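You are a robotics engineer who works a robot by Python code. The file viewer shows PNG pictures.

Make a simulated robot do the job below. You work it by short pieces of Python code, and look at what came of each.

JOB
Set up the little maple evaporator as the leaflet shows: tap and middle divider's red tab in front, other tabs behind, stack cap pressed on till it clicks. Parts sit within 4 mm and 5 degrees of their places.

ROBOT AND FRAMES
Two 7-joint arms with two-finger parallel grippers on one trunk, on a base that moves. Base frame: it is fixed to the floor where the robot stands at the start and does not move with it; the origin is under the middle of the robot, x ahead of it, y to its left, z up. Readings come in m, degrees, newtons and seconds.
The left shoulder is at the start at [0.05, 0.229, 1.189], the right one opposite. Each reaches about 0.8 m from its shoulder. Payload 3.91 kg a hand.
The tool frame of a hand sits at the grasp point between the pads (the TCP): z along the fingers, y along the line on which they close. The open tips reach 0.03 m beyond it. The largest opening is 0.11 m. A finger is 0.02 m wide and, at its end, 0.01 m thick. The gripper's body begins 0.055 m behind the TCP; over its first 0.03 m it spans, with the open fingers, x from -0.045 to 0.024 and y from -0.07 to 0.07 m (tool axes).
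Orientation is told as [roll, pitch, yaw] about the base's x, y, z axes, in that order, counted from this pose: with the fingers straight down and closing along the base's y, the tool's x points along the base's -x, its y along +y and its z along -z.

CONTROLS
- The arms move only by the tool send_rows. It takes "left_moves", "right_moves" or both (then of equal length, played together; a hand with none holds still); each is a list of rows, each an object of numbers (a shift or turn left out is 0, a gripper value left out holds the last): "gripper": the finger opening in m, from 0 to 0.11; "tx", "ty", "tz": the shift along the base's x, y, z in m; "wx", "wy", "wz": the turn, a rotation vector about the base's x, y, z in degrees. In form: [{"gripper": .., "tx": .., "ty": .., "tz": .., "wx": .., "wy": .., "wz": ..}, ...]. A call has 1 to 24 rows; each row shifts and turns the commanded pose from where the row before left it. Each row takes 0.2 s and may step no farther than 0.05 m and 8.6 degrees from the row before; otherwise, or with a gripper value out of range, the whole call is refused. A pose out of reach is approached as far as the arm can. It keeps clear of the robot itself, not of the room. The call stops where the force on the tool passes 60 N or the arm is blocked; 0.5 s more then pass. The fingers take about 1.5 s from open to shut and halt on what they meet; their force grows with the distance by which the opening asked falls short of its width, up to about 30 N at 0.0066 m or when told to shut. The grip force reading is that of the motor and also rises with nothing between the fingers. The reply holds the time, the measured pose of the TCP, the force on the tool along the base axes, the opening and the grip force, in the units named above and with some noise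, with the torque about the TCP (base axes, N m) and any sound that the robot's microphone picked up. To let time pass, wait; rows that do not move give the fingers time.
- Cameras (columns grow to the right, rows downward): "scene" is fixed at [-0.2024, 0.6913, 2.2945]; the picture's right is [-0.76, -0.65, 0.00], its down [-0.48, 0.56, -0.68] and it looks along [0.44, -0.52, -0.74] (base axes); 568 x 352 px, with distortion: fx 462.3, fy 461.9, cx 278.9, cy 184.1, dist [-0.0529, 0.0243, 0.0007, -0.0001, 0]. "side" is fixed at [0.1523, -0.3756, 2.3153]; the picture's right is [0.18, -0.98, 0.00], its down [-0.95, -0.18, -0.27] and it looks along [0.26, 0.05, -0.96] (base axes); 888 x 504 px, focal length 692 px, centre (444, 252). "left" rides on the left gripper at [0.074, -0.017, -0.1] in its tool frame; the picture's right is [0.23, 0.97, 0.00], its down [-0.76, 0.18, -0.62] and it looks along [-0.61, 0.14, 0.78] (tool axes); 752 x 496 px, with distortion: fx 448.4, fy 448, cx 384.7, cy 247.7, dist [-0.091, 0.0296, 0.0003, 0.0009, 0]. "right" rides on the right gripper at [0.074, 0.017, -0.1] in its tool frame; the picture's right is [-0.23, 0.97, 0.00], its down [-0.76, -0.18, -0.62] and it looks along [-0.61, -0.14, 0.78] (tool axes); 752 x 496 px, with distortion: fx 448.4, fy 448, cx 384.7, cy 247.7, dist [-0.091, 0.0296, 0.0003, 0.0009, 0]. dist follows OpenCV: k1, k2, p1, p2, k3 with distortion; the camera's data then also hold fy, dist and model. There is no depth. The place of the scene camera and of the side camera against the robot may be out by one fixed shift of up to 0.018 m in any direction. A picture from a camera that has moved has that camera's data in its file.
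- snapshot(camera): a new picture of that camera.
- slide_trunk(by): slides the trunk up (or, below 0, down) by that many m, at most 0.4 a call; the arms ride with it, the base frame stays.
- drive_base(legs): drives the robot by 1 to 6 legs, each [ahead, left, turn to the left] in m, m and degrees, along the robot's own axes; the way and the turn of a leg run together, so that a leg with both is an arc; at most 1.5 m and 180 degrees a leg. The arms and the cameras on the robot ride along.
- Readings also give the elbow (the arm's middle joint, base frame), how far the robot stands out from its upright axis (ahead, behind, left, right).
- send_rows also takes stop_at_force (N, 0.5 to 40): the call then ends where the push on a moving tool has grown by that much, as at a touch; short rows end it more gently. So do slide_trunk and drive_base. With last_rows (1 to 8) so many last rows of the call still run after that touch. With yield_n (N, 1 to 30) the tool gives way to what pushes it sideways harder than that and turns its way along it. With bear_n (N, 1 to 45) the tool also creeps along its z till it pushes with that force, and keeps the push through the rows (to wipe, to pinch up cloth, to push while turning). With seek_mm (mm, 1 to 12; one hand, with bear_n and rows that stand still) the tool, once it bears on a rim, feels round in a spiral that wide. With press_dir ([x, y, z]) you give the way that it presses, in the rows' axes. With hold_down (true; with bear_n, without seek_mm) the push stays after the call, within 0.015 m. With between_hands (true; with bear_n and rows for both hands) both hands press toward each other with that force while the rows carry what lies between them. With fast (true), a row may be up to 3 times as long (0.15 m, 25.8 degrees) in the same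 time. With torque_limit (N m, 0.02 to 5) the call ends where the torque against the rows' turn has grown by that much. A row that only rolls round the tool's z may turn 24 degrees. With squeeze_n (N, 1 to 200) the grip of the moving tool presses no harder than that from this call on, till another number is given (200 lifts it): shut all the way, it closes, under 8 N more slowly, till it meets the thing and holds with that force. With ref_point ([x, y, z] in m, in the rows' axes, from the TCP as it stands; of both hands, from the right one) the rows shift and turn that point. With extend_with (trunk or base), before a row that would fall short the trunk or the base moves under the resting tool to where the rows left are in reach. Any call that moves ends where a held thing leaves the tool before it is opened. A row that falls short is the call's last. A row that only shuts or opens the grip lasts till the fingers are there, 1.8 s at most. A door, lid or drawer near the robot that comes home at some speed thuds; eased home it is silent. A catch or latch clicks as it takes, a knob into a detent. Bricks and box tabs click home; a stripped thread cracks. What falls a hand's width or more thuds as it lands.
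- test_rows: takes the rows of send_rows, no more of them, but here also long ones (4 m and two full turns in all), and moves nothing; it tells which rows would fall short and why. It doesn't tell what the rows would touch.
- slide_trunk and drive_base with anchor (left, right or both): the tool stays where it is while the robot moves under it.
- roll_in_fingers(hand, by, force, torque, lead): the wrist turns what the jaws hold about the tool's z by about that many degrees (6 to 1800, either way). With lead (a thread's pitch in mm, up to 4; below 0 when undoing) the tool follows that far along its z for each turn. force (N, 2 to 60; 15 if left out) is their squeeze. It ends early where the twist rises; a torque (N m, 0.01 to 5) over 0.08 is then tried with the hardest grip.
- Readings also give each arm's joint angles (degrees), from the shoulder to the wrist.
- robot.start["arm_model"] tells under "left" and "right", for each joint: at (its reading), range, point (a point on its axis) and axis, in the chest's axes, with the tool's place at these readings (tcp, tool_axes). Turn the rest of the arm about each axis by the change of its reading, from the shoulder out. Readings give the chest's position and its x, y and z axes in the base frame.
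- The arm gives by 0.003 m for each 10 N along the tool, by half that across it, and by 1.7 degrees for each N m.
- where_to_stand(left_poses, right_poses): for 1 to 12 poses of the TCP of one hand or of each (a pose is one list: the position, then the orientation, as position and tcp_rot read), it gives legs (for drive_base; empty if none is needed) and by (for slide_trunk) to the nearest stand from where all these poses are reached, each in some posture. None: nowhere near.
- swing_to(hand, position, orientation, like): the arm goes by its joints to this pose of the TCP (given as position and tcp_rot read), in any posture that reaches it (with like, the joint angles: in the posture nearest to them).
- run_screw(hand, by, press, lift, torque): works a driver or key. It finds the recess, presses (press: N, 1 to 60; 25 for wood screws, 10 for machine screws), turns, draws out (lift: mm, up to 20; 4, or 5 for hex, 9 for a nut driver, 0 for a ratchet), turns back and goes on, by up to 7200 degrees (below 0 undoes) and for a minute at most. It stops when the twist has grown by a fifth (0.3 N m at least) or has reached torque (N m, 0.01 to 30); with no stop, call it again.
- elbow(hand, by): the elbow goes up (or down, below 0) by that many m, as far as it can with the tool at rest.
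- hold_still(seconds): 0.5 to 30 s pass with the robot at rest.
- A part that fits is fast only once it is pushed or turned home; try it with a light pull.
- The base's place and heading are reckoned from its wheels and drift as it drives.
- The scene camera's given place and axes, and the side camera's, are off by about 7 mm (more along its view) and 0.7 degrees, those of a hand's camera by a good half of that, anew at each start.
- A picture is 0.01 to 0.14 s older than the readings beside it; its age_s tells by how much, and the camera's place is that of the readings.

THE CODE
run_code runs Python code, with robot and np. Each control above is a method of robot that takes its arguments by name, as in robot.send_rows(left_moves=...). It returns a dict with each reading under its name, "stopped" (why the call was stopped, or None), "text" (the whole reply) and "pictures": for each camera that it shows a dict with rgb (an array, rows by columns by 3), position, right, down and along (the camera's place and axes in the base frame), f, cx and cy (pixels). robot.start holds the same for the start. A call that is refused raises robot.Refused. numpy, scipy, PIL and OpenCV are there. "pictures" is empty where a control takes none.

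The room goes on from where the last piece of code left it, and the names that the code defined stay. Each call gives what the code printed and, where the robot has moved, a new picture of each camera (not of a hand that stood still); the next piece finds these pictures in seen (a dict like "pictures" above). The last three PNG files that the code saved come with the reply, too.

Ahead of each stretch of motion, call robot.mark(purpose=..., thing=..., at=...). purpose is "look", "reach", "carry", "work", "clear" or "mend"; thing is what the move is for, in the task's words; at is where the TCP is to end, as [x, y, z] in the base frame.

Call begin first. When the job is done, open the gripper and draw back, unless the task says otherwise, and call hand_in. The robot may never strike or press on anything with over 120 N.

Request:
begin()

```text
The code runs in /workdir/runs/start0.
clock: 0.0
left_position: [0.4157, -0.0106, 1.2236]
left_tcp_rot: [0.0, 0.0, 0.0]
left_wrist_force: [0.7, -0.4, 0.6]
left_moment: [0.01, 0.0, 0.01]
left_finger_gap: 0.1101
left_finger_force: 0.0
left_joint angles: [114.6, 9.6, -80.4, 80.2, 112.5, -106.7, 76.0]
left_elbow: [0.3302, 0.2608, 1.3215]
right_position: [0.245, -0.3367, 1.2598]
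right_tcp_rot: [0.0, 0.0, 0.0]
right_wrist_force: [-0.1, 0.1, -0.4]
right_moment: [0.03, 0.04, 0.01]
right_finger_gap: 0.1098
right_finger_force: 0.1
right_joint angles: [20.3, 119.7, 20.3, 119.1, -42.5, 107.9, -143.0]
right_elbow: [0.0128, -0.4931, 1.3432]
trunk travel left (down, up): [-0.409, 0.094]
robot x, y, heading: [-0.0027, -0.0009, 0.0]
stands out: [0.461, 0.295, 0.324, 0.569]
chest position: [0.0009, -0.0003, 1.1888]
chest axes: [[1.0, 0.0, 0.0], [0.0, 1.0, 0.0], [0.0, 0.0, 1.0]]
at 0 s; pictures: scene, right, left, side
```

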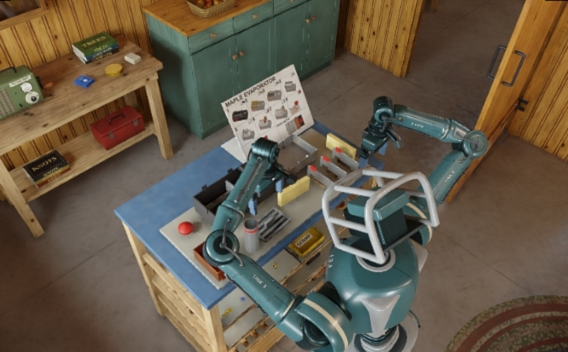

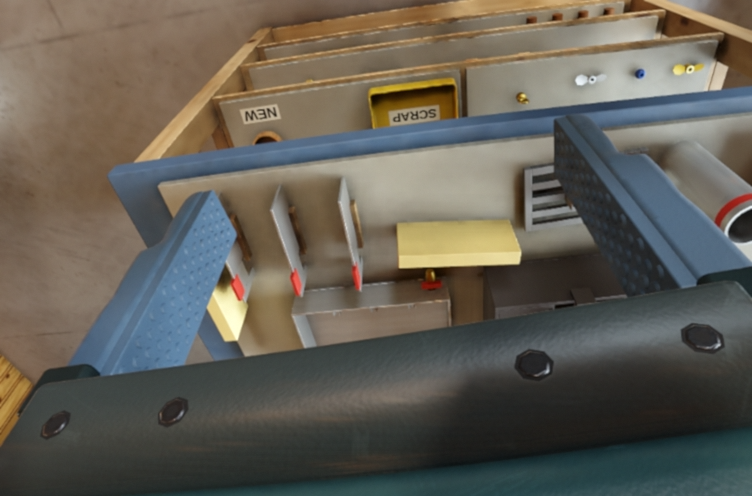

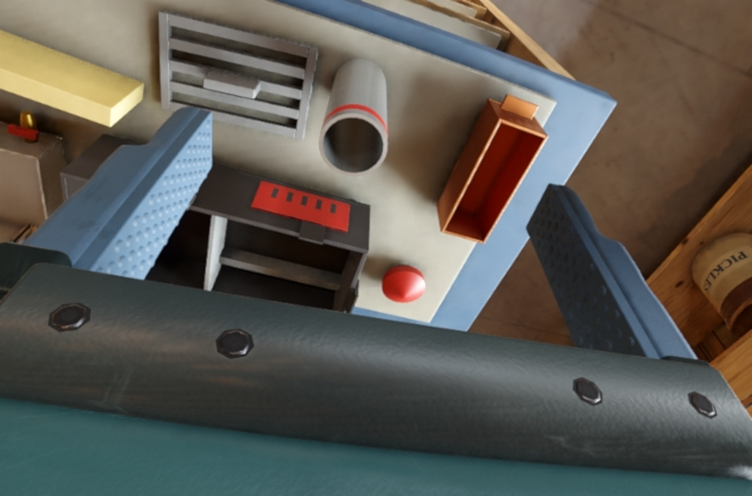

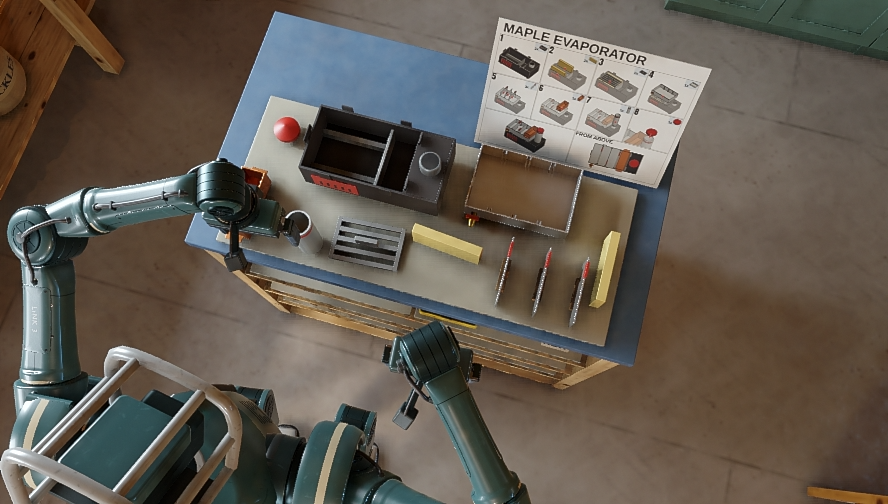

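```python
from PIL import Image
import cv2, json
S=robot.start
print(S.keys())
for k,v in S['pictures'].items():
    print(k,{a:(b if a!='rgb' else b.shape) for a,b in v.items()})
print(json.dumps(S['arm_model']))
def crop(im,x0,y0,x1,y1,s,name):
    c=im[y0:y1,x0:x1]
    c=cv2.resize(c,None,fx=s,fy=s,interpolation=cv2.INTER_CUBIC)
    Image.fromarray(c).save(name)
P=S['pictures']
crop(P['side']['rgb'],465,10,725,195,5,'a.png')
crop(P['scene']['rgb'],210,55,330,165,8,'b.png')
crop(P['side']['rgb'],220,80,660,360,3,'c.png')
```

```text
dict_keys(['stopped', 'text', 'clock', 'left_position', 'left_tcp_rot', 'left_wrist_force', 'left_moment', 'left_finger_gap', 'left_finger_force', 'left_joint angles', 'left_elbow', 'right_position', 'right_tcp_rot', 'right_wrist_force', 'right_moment', 'right_finger_gap', 'right_finger_force', 'right_joint angles', 'right_elbow', 'trunk travel left (down, up)', 'robot x, y, heading', 'stands out', 'chest position', 'chest axes', 'pictures', 'arm_model'])
scene {'position': array([-0.2024,  0.6913,  2.2945]), 'right': array([-0.7606, -0.6492,  0.    ]), 'down': array([-0.4774,  0.5593, -0.6777]), 'along': array([ 0.44  , -0.5155, -0.7353]), 'f': 462.3, 'cx': 278.9, 'cy': 184.1, 'fy': 461.9, 'dist': array([-0.0529,  0.0243,  0.0007, -0.0001,  0.    ]), 'model': 'radial', 'age_s': 0.102, 'rgb': (352, 568, 3)}
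right {'position': array([ 0.1713, -0.3211,  1.3604]), 'right': array([ 2.267e-01,  9.740e-01, -1.000e-04]), 'down': array([ 0.7613, -0.1771,  0.6237]), 'along': array([ 0.6074, -0.1414, -0.7816]), 'f': 448.4, 'cx': 384.7, 'cy': 247.7, 'fy': 448.0, 'dist': array([-0.091 ,  0.0296,  0.0003,  0.0009,  0.    ]), 'model': 'radial', 'age_s': 0.1, 'rgb': (496, 752, 3)}
left {'position': array([ 0.343 , -0.0282,  1.3239]), 'right': array([-0.228 ,  0.9736,  0.001 ]), 'down': array([0.7616, 0.1776, 0.6232]), 'along': array([ 0.6067,  0.1429, -0.782 ]), 'f': 448.4, 'cx': 384.7, 'cy': 247.7, 'fy': 448.0, 'dist': array([-0.091 ,  0.0296,  0.0003,  0.0009,  0.    ]), 'model': 'radial', 'age_s': 0.11, 'rgb': (496, 752, 3)}
side {'position': array([ 0.1523, -0.3756,  2.3153]), 'right': array([ 0.1817, -0.9833,  0.    ]), 'down': array([-0.9479, -0.1752, -0.2661]), 'along': array([ 0.2617,  0.0484, -0.9639]), 'f': 692.4, 'cx': 444.0, 'cy': 252.0, 'age_s': 0.097, 'rgb': (504, 888, 3)}
{"left": {"at": [114.61, 9.62, -80.39, 80.18, 112.53, -106.68, 76.02], "range": [[-66.0, 170.0], [-23.0, 147.0], [-147.0, 147.0], [2.0, 144.0], [-164.0, 164.0], [-115.0, 115.0], [-172.0, 172.0]], "point": [[0.05, 0.1646, 0.0], [0.05, 0.229, 0.0], [0.1334, 0.2445, 0.0382], [0.3295, 0.2613, 0.1317], [0.3691, 0.1787, 0.1666], [0.4165, -0.0109, 0.2252], [0.4164, -0.0109, 0.1702]], "axis": [[0.0, -1.0, 0.0], [-0.4165, 0.0, 0.9092], [-0.8964, -0.167, -0.4106], [0.436, -0.1646, -0.8848], [-0.2319, 0.9294, -0.2872], [-0.9703, -0.2421, 0.0001], [0.0001, 0.0001, 1.0]], "slides": [false, false, false, false, false, false, false], "tcp": [0.4164, -0.0109, 0.0352], "tool_axes": [[-1.0, -0.0005, 0.0001], [-0.0005, 1.0, -0.0001], [-0.0001, -0.0001, -1.0]]}, "right": {"at": [20.27, 119.67, 20.33, 119.06, -42.54, 107.86, -143.04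], "range": [[-66.0, 170.0], [-23.0, 147.0], [-147.0, 147.0], [2.0, 144.0], [-164.0, 164.0], [-115.0, 115.0], [-172.0, 172.0]], "point": [[0.05, -0.1646, 0.0], [0.05, -0.229, 0.0], [0.034, -0.3098, 0.0432], [0.0123, -0.4949, 0.1561], [0.0899, -0.4535, 0.1995], [0.2451, -0.3367, 0.2619], [0.245, -0.3367, 0.2069]], "axis": [[0.0, -1.0, 0.0], [-0.9381, 0.0, -0.3465], [-0.1715, -0.8688, 0.4644], [-0.6082, 0.4642, 0.6439], [0.7608, 0.5724, 0.3059], [-0.6013, 0.799, 0.0003], [-0.0008, -0.0002, -1.0]], "slides": [false, false, false, false, false, false, false], "tcp": [0.2449, -0.3368, 0.0719], "tool_axes": [[-1.0, 0.0, 0.0008], [0.0, 1.0, -0.0002], [-0.0008, -0.0002, -1.0]]}}
at 0 s; pictures: a.png, b.png, c.png
```

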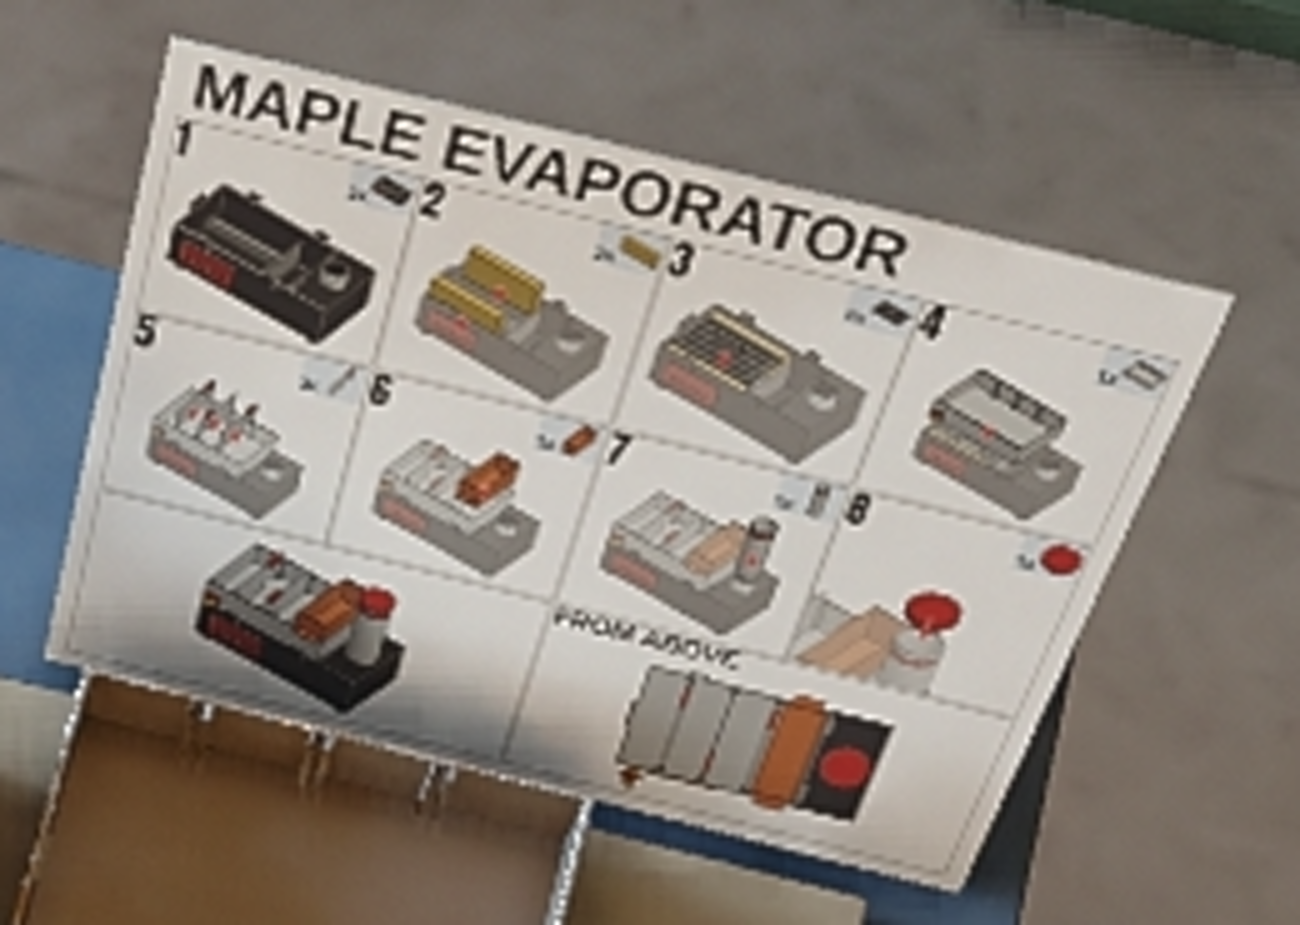

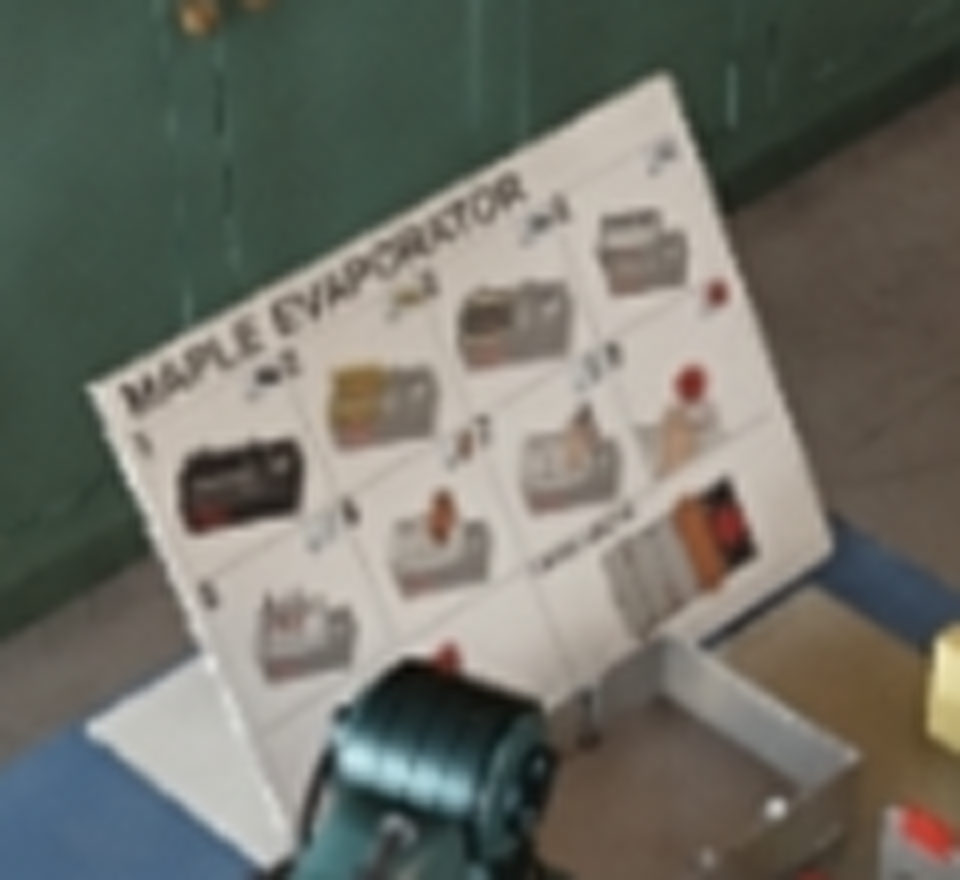

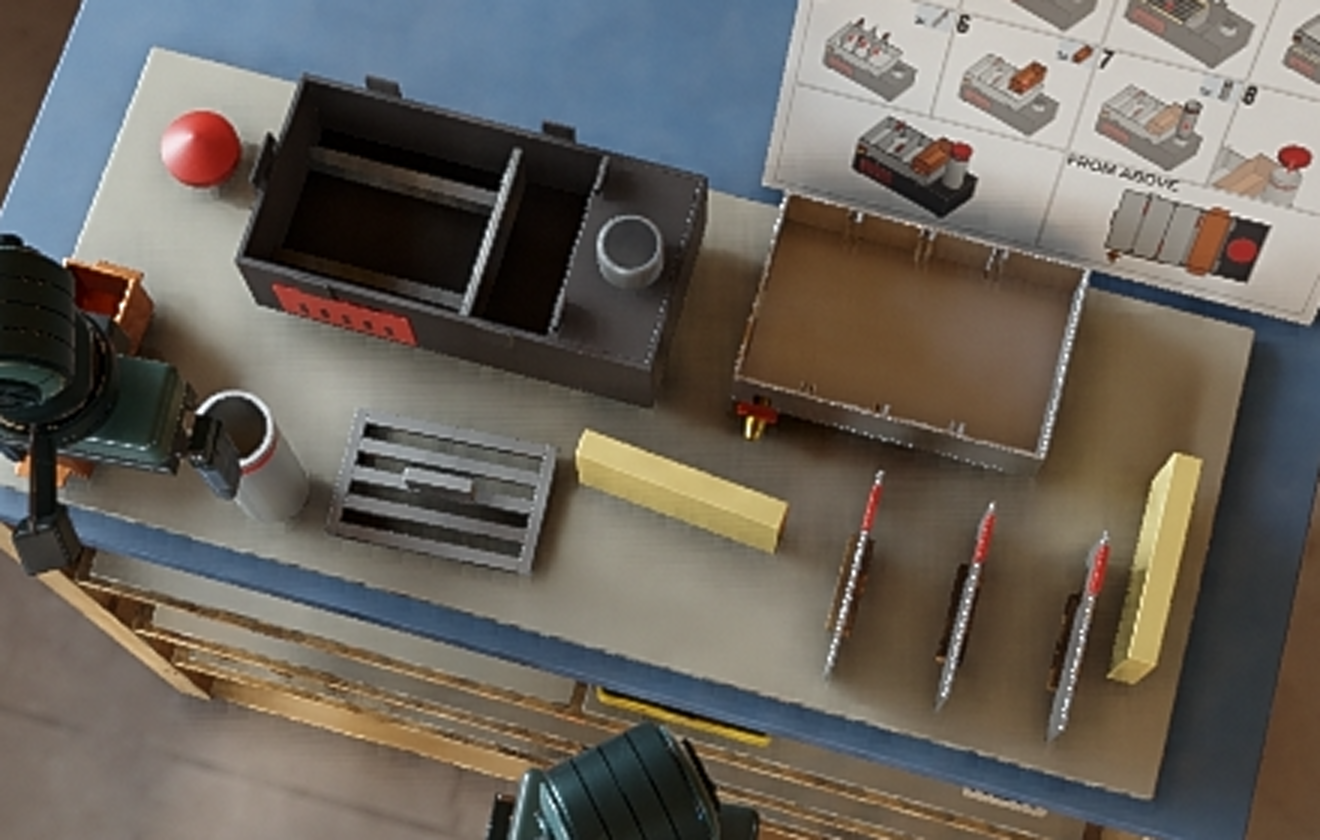

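```python
def snap(cam,n=4):
    ims=[]
    for i in range(n):
        r=robot.snapshot(camera=cam); p=r['pictures'][cam]; ims.append(p['rgb'].astype(np.float32))
    p=dict(p); p['rgb']=np.clip(np.mean(ims,0)+.5,0,255).astype(np.uint8); p['r']={k:v for k,v in r.items() if k!='pictures'}
    return p
V0={c:snap(c,6) for c in ['side','scene','left','right']}
crop(V0['left']['rgb'],0,0,660,340,2.2,'a.png')
crop(V0['right']['rgb'],100,70,752,370,2.2,'b.png')
crop(V0['scene']['rgb'],110,110,400,320,5,'c.png')
for c in V0: print(V0[c]['position'],V0[c]['along'])
print(V0['right']['r']['clock'])
```

```text
[ 0.1523 -0.3756  2.3153] [ 0.2617  0.0484 -0.9639]
[-0.2024  0.6913  2.2945] [ 0.44   -0.5155 -0.7353]
[ 0.343  -0.0282  1.3239] [ 0.6067  0.1429 -0.782 ]
[ 0.1713 -0.3211  1.3604] [ 0.6074 -0.1414 -0.7816]
Traceback (most recent call last):
  File "code2", line 13, in <module>
    print(V0['right']['r']['clock'])
          ~~~~~~~~~~~~~~~~^^^^^^^^^
KeyError: 'clock'
at 0 s; pictures: a.png, b.png, c.png
```

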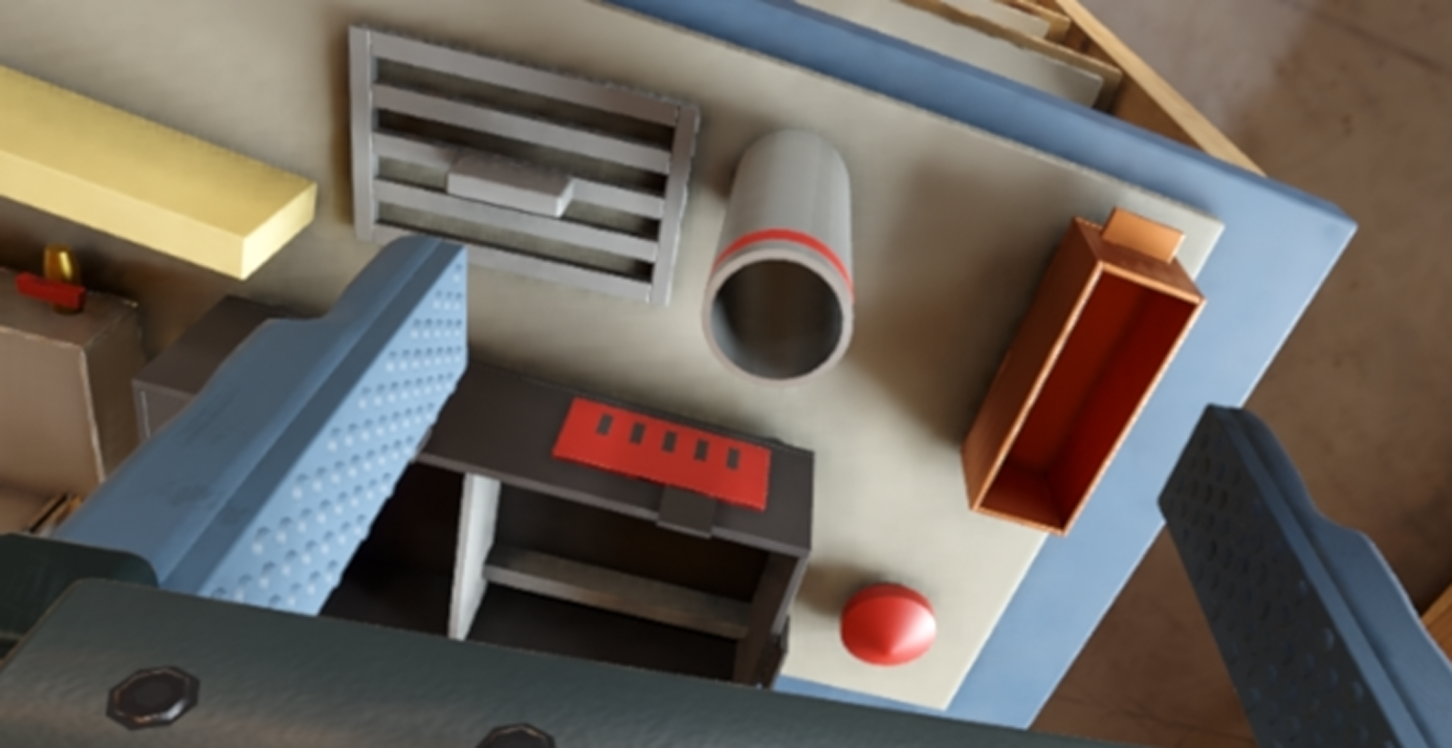

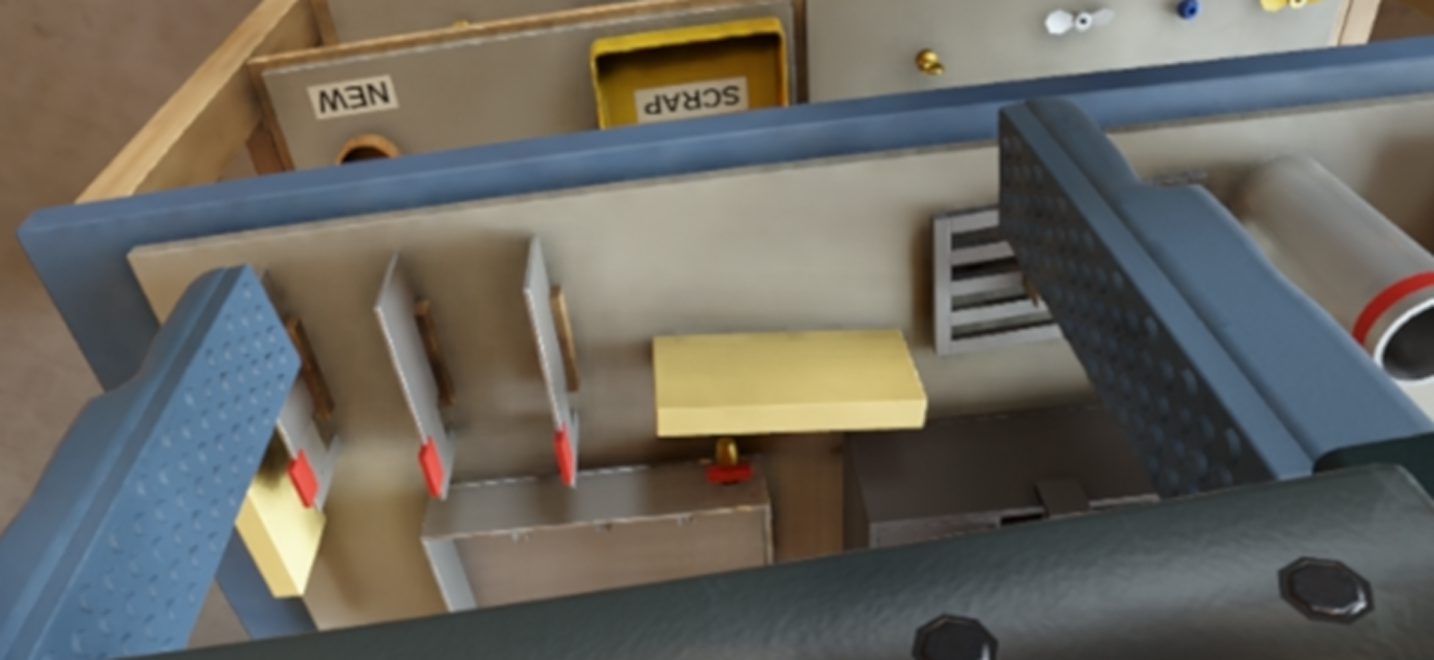

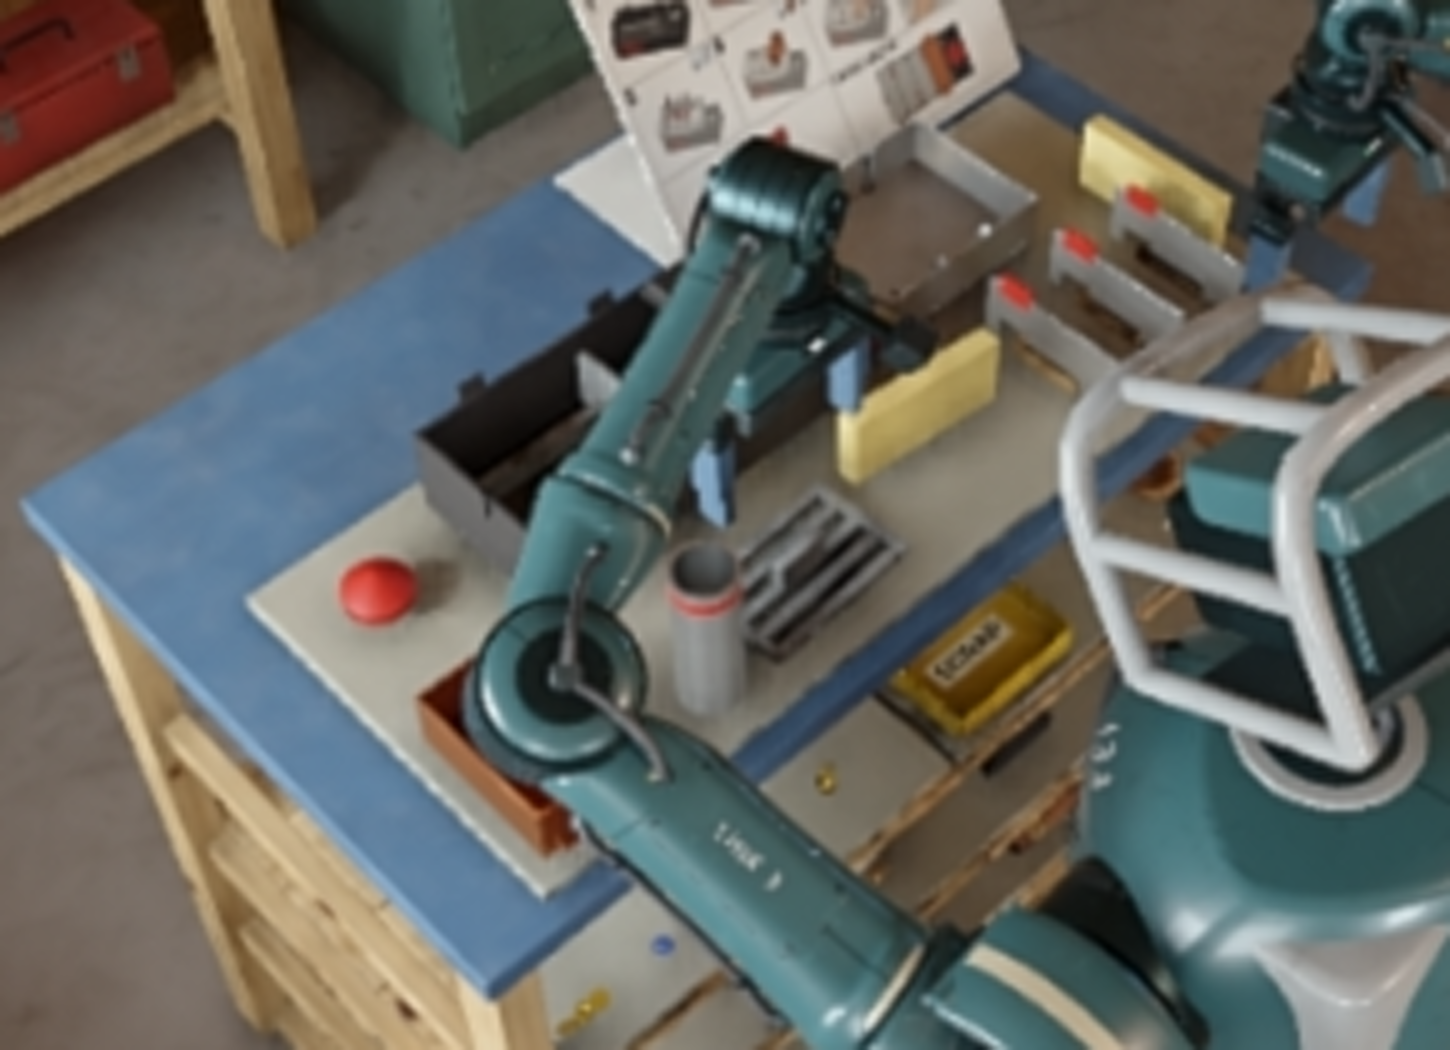

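```python
from PIL import ImageDraw, ImageFont
from scipy.spatial.transform import Rotation as Rot
from scipy.optimize import least_squares
np.set_printoptions(precision=4,suppress=True,linewidth=160)
def camR(c): 
    R=np.array([c['right'],c['down'],c['along']],float)
    u,s,vt=np.linalg.svd(R); return u@vt
def camK(c): return np.array([[c['f'],0,c['cx']],[0,c.get('fy',c['f']),c['cy']],[0,0,1.]]), np.array(c.get('dist',np.zeros(5)),float)
def proj(c,P):
    P=np.atleast_2d(np.array(P,float)); Q=(P-c['position'])@camR(c).T
    K,d=camK(c)
    x=Q[:,0]/Q[:,2]; y=Q[:,1]/Q[:,2]; r2=x*x+y*y
    rad=1+d[0]*r2+d[1]*r2*r2+d[4]*r2**3
    xd=x*rad+2*d[2]*x*y+d[3]*(r2+2*x*x); yd=y*rad+d[2]*(r2+2*y*y)+2*d[3]*x*y
    return np.c_[K[0,0]*xd+K[0,2],K[1,1]*yd+K[1,2]]
def ray(c,uv):
    K,d=camK(c)
    p=cv2.undistortPointsIter(np.array(uv,float).reshape(-1,1,2),K,d,None,None,(3,50,1e-9)).reshape(-1,2)
    v=np.c_[p,np.ones(len(p))]@camR(c)
    return v/np.linalg.norm(v,axis=1,keepdims=True)
def onz(c,uv,z):
    v=ray(c,uv); t=(z-c['position'][2])/v[:,2]
    return c['position']+v*t[:,None]
def tri(*obs):
    A=np.zeros((3,3));b=np.zeros(3)
    for c,uv in obs:
        v=ray(c,uv)[0]; M=np.eye(3)-np.outer(v,v); A+=M; b+=M@c['position']
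    p=np.linalg.solve(A,b)
    return p,[round(float(np.linalg.norm(proj(c,p)[0]-np.array(uv))),2) for c,uv in obs]
def zoom(c,x0,y0,x1,y1,s,name,step=10,gamma=1.0,lines=None,pts=None):
    im=c['rgb'][y0:y1,x0:x1]
    if gamma!=1: im=(255*(im/255.)**gamma).astype(np.uint8)
    im=cv2.resize(im,None,fx=s,fy=s,interpolation=cv2.INTER_CUBIC)
    I=Image.fromarray(im).convert('RGBA'); O=Image.new('RGBA',I.size,(0,0,0,0)); D=ImageDraw.Draw(O)
    f=lambda u,v:((u-x0+.5)*s,(v-y0+.5)*s)
    for u in range(-(-x0//step)*step,x1,step):
        D.text((f(u,y0)[0]-8,0),str(u),fill=(0,255,255,255))
        for v in range(-(-y0//step)*step,y1,step):
            a,b=f(u,v); D.line([a-2,b,a+2,b],fill=(0,255,255,200)); D.line([a,b-2,a,b+2],fill=(0,255,255,200))
    for v in range(-(-y0//step)*step,y1,step): D.text((0,f(x0,v)[1]-5),str(v),fill=(0,255,255,255))
    if lines is not None:
        for L in lines:
            L=np.array(L,float)
            LL=np.concatenate([np.linspace(L[i],L[i+1],8) for i in range(len(L)-1)])
            q=proj(c,LL); D.line([f(*p) for p in q],fill=(0,255,0,200),width=1)
    if pts is not None:
        for p in proj(c,pts):
            a,b=f(*p); D.ellipse([a-3,b-3,a+3,b+3],outline=(255,0,255,255))
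    Image.alpha_composite(I,O).convert('RGB').save(name)
zoom(V0['side'],260,85,470,225,7,'a.png',gamma=0.6)
zoom(V0['side'],450,130,660,280,7,'b.png',gamma=0.8)
zoom(V0['side'],400,210,660,375,6,'c.png',gamma=0.9)
```

```text
at 0 s; pictures: a.png, b.png, c.png
```

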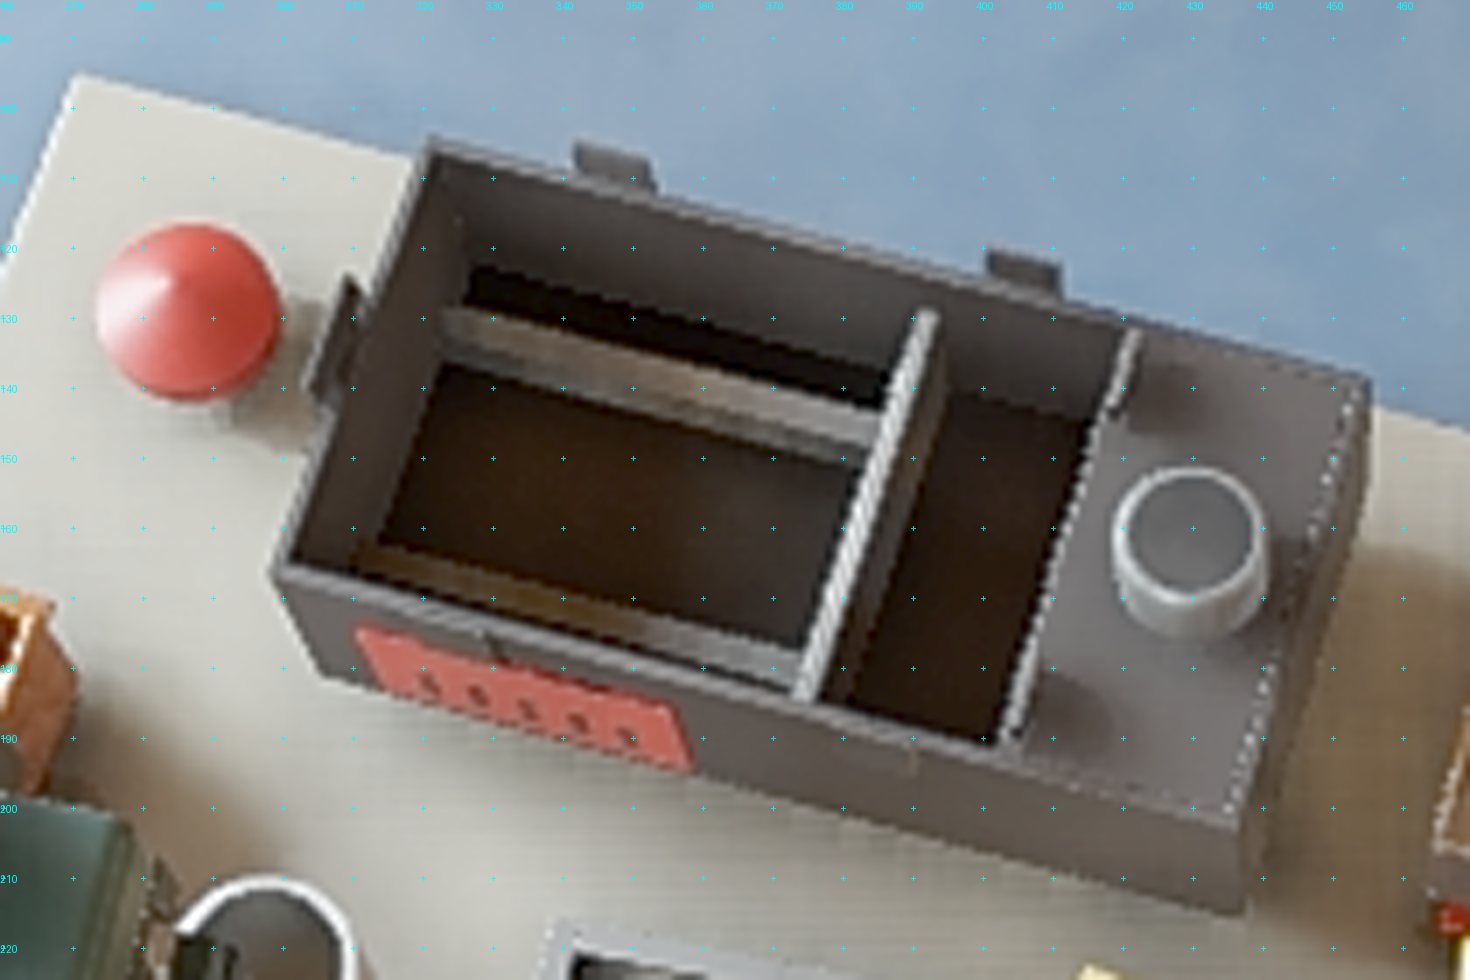

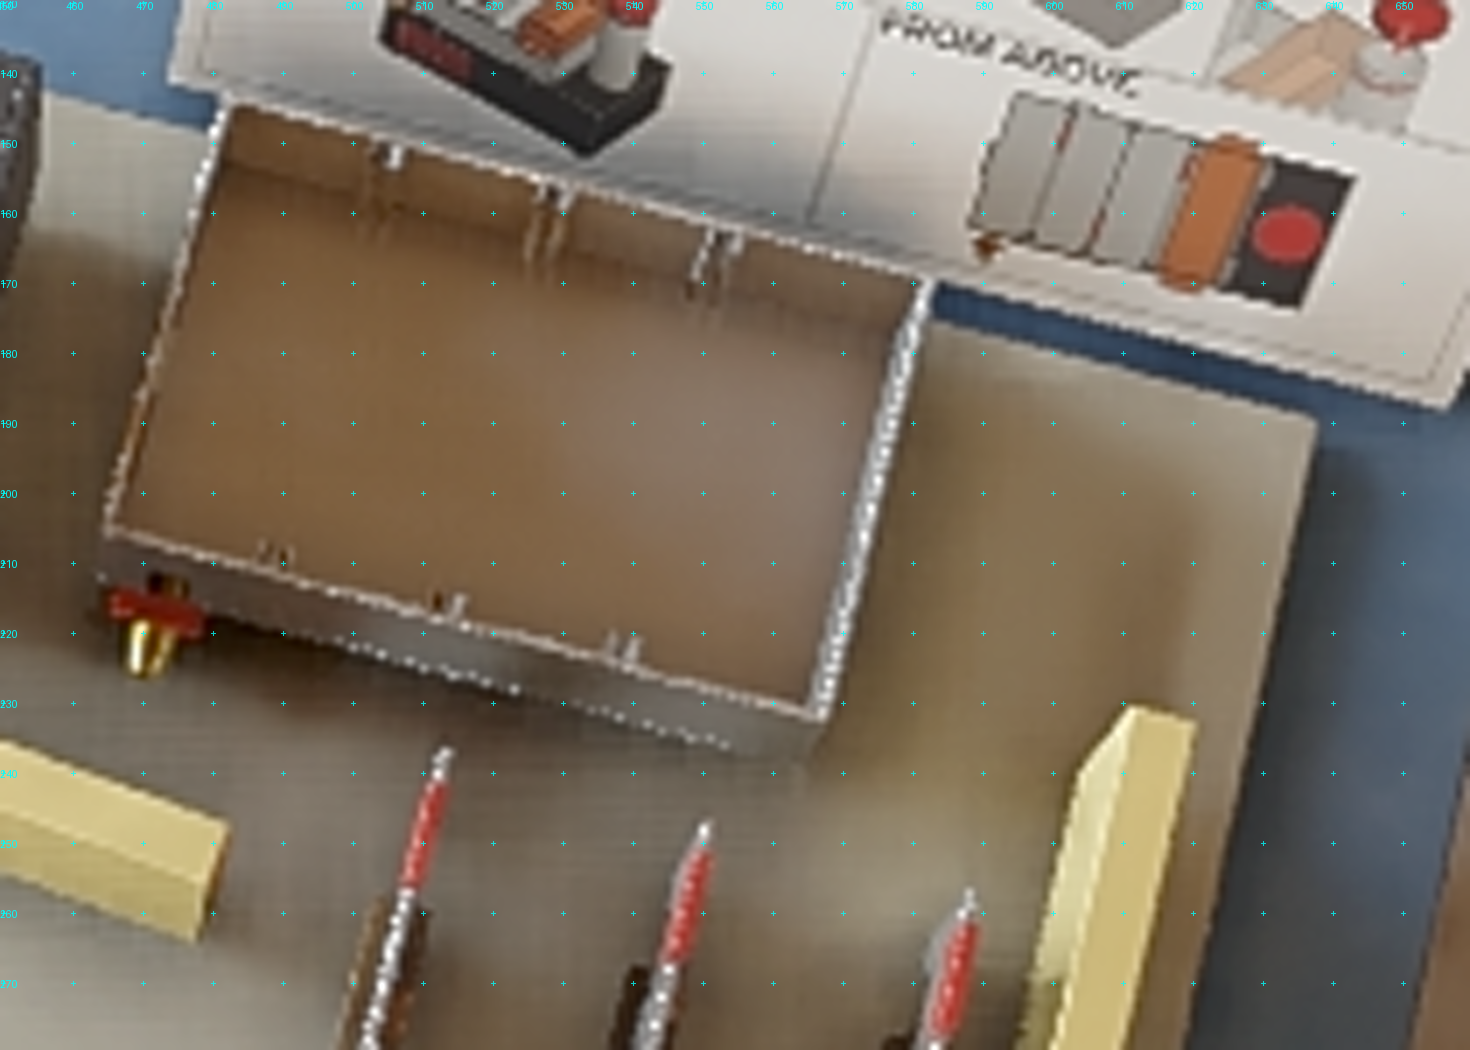

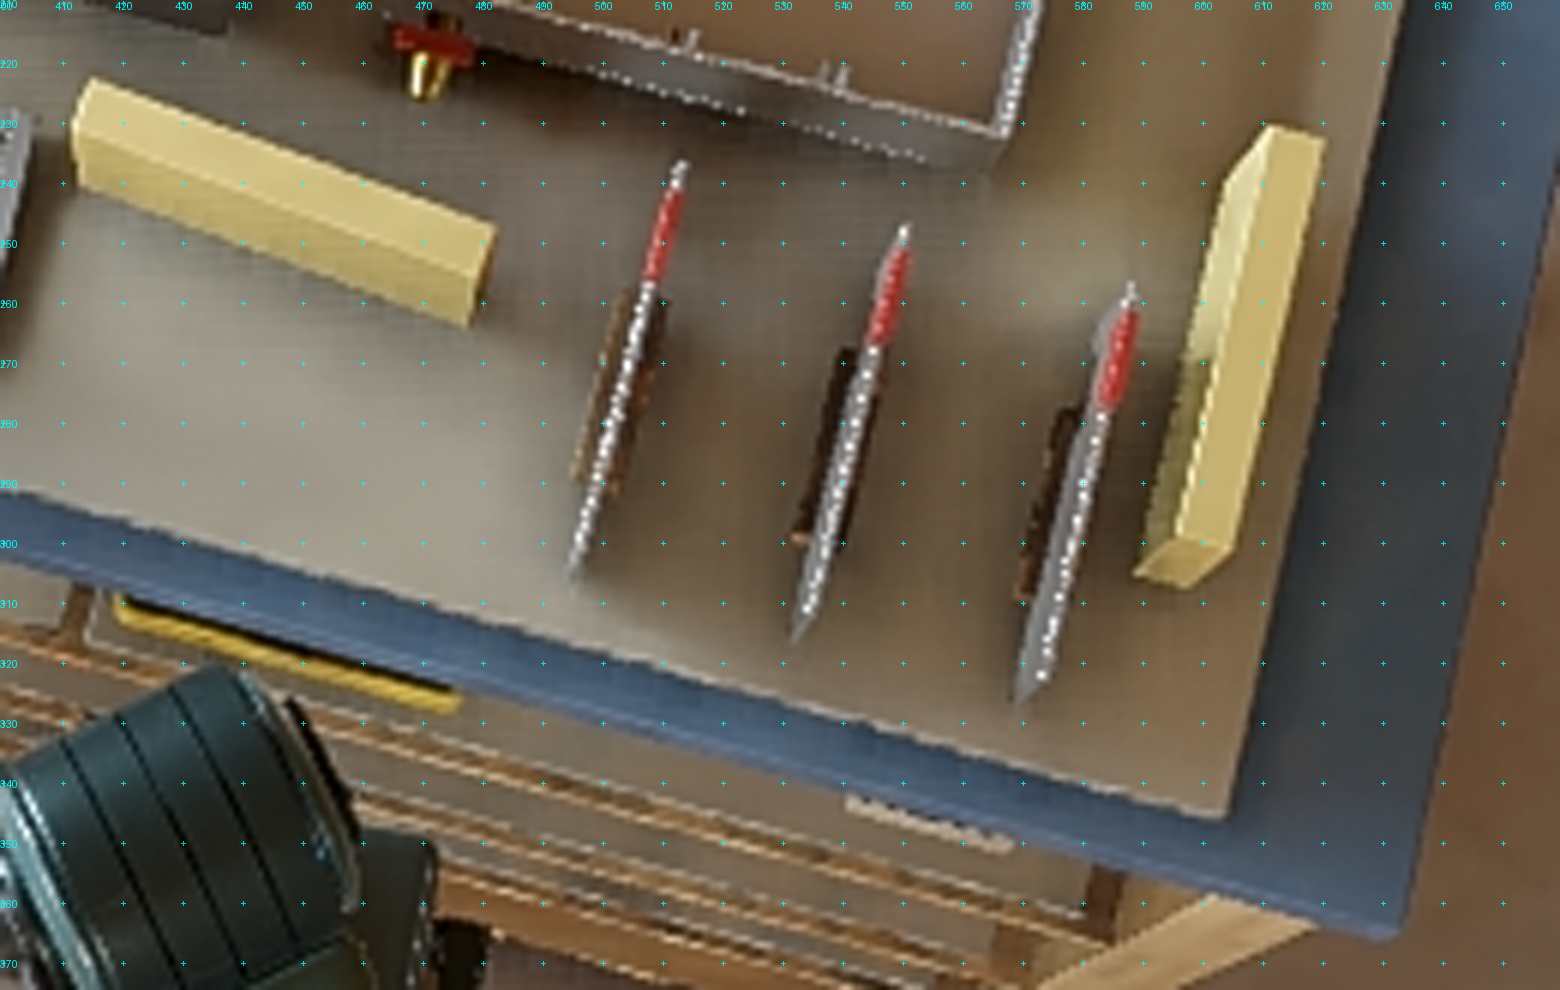

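```python
zoom(V0['left'],0,0,330,200,5,'a.png',gamma=0.8)
zoom(V0['left'],180,150,450,340,6,'b.png',gamma=0.6)
zoom(V0['left'],310,40,630,260,5,'c.png',gamma=0.8)
```

```text
at 0 s; pictures: a.png, b.png, c.png
```

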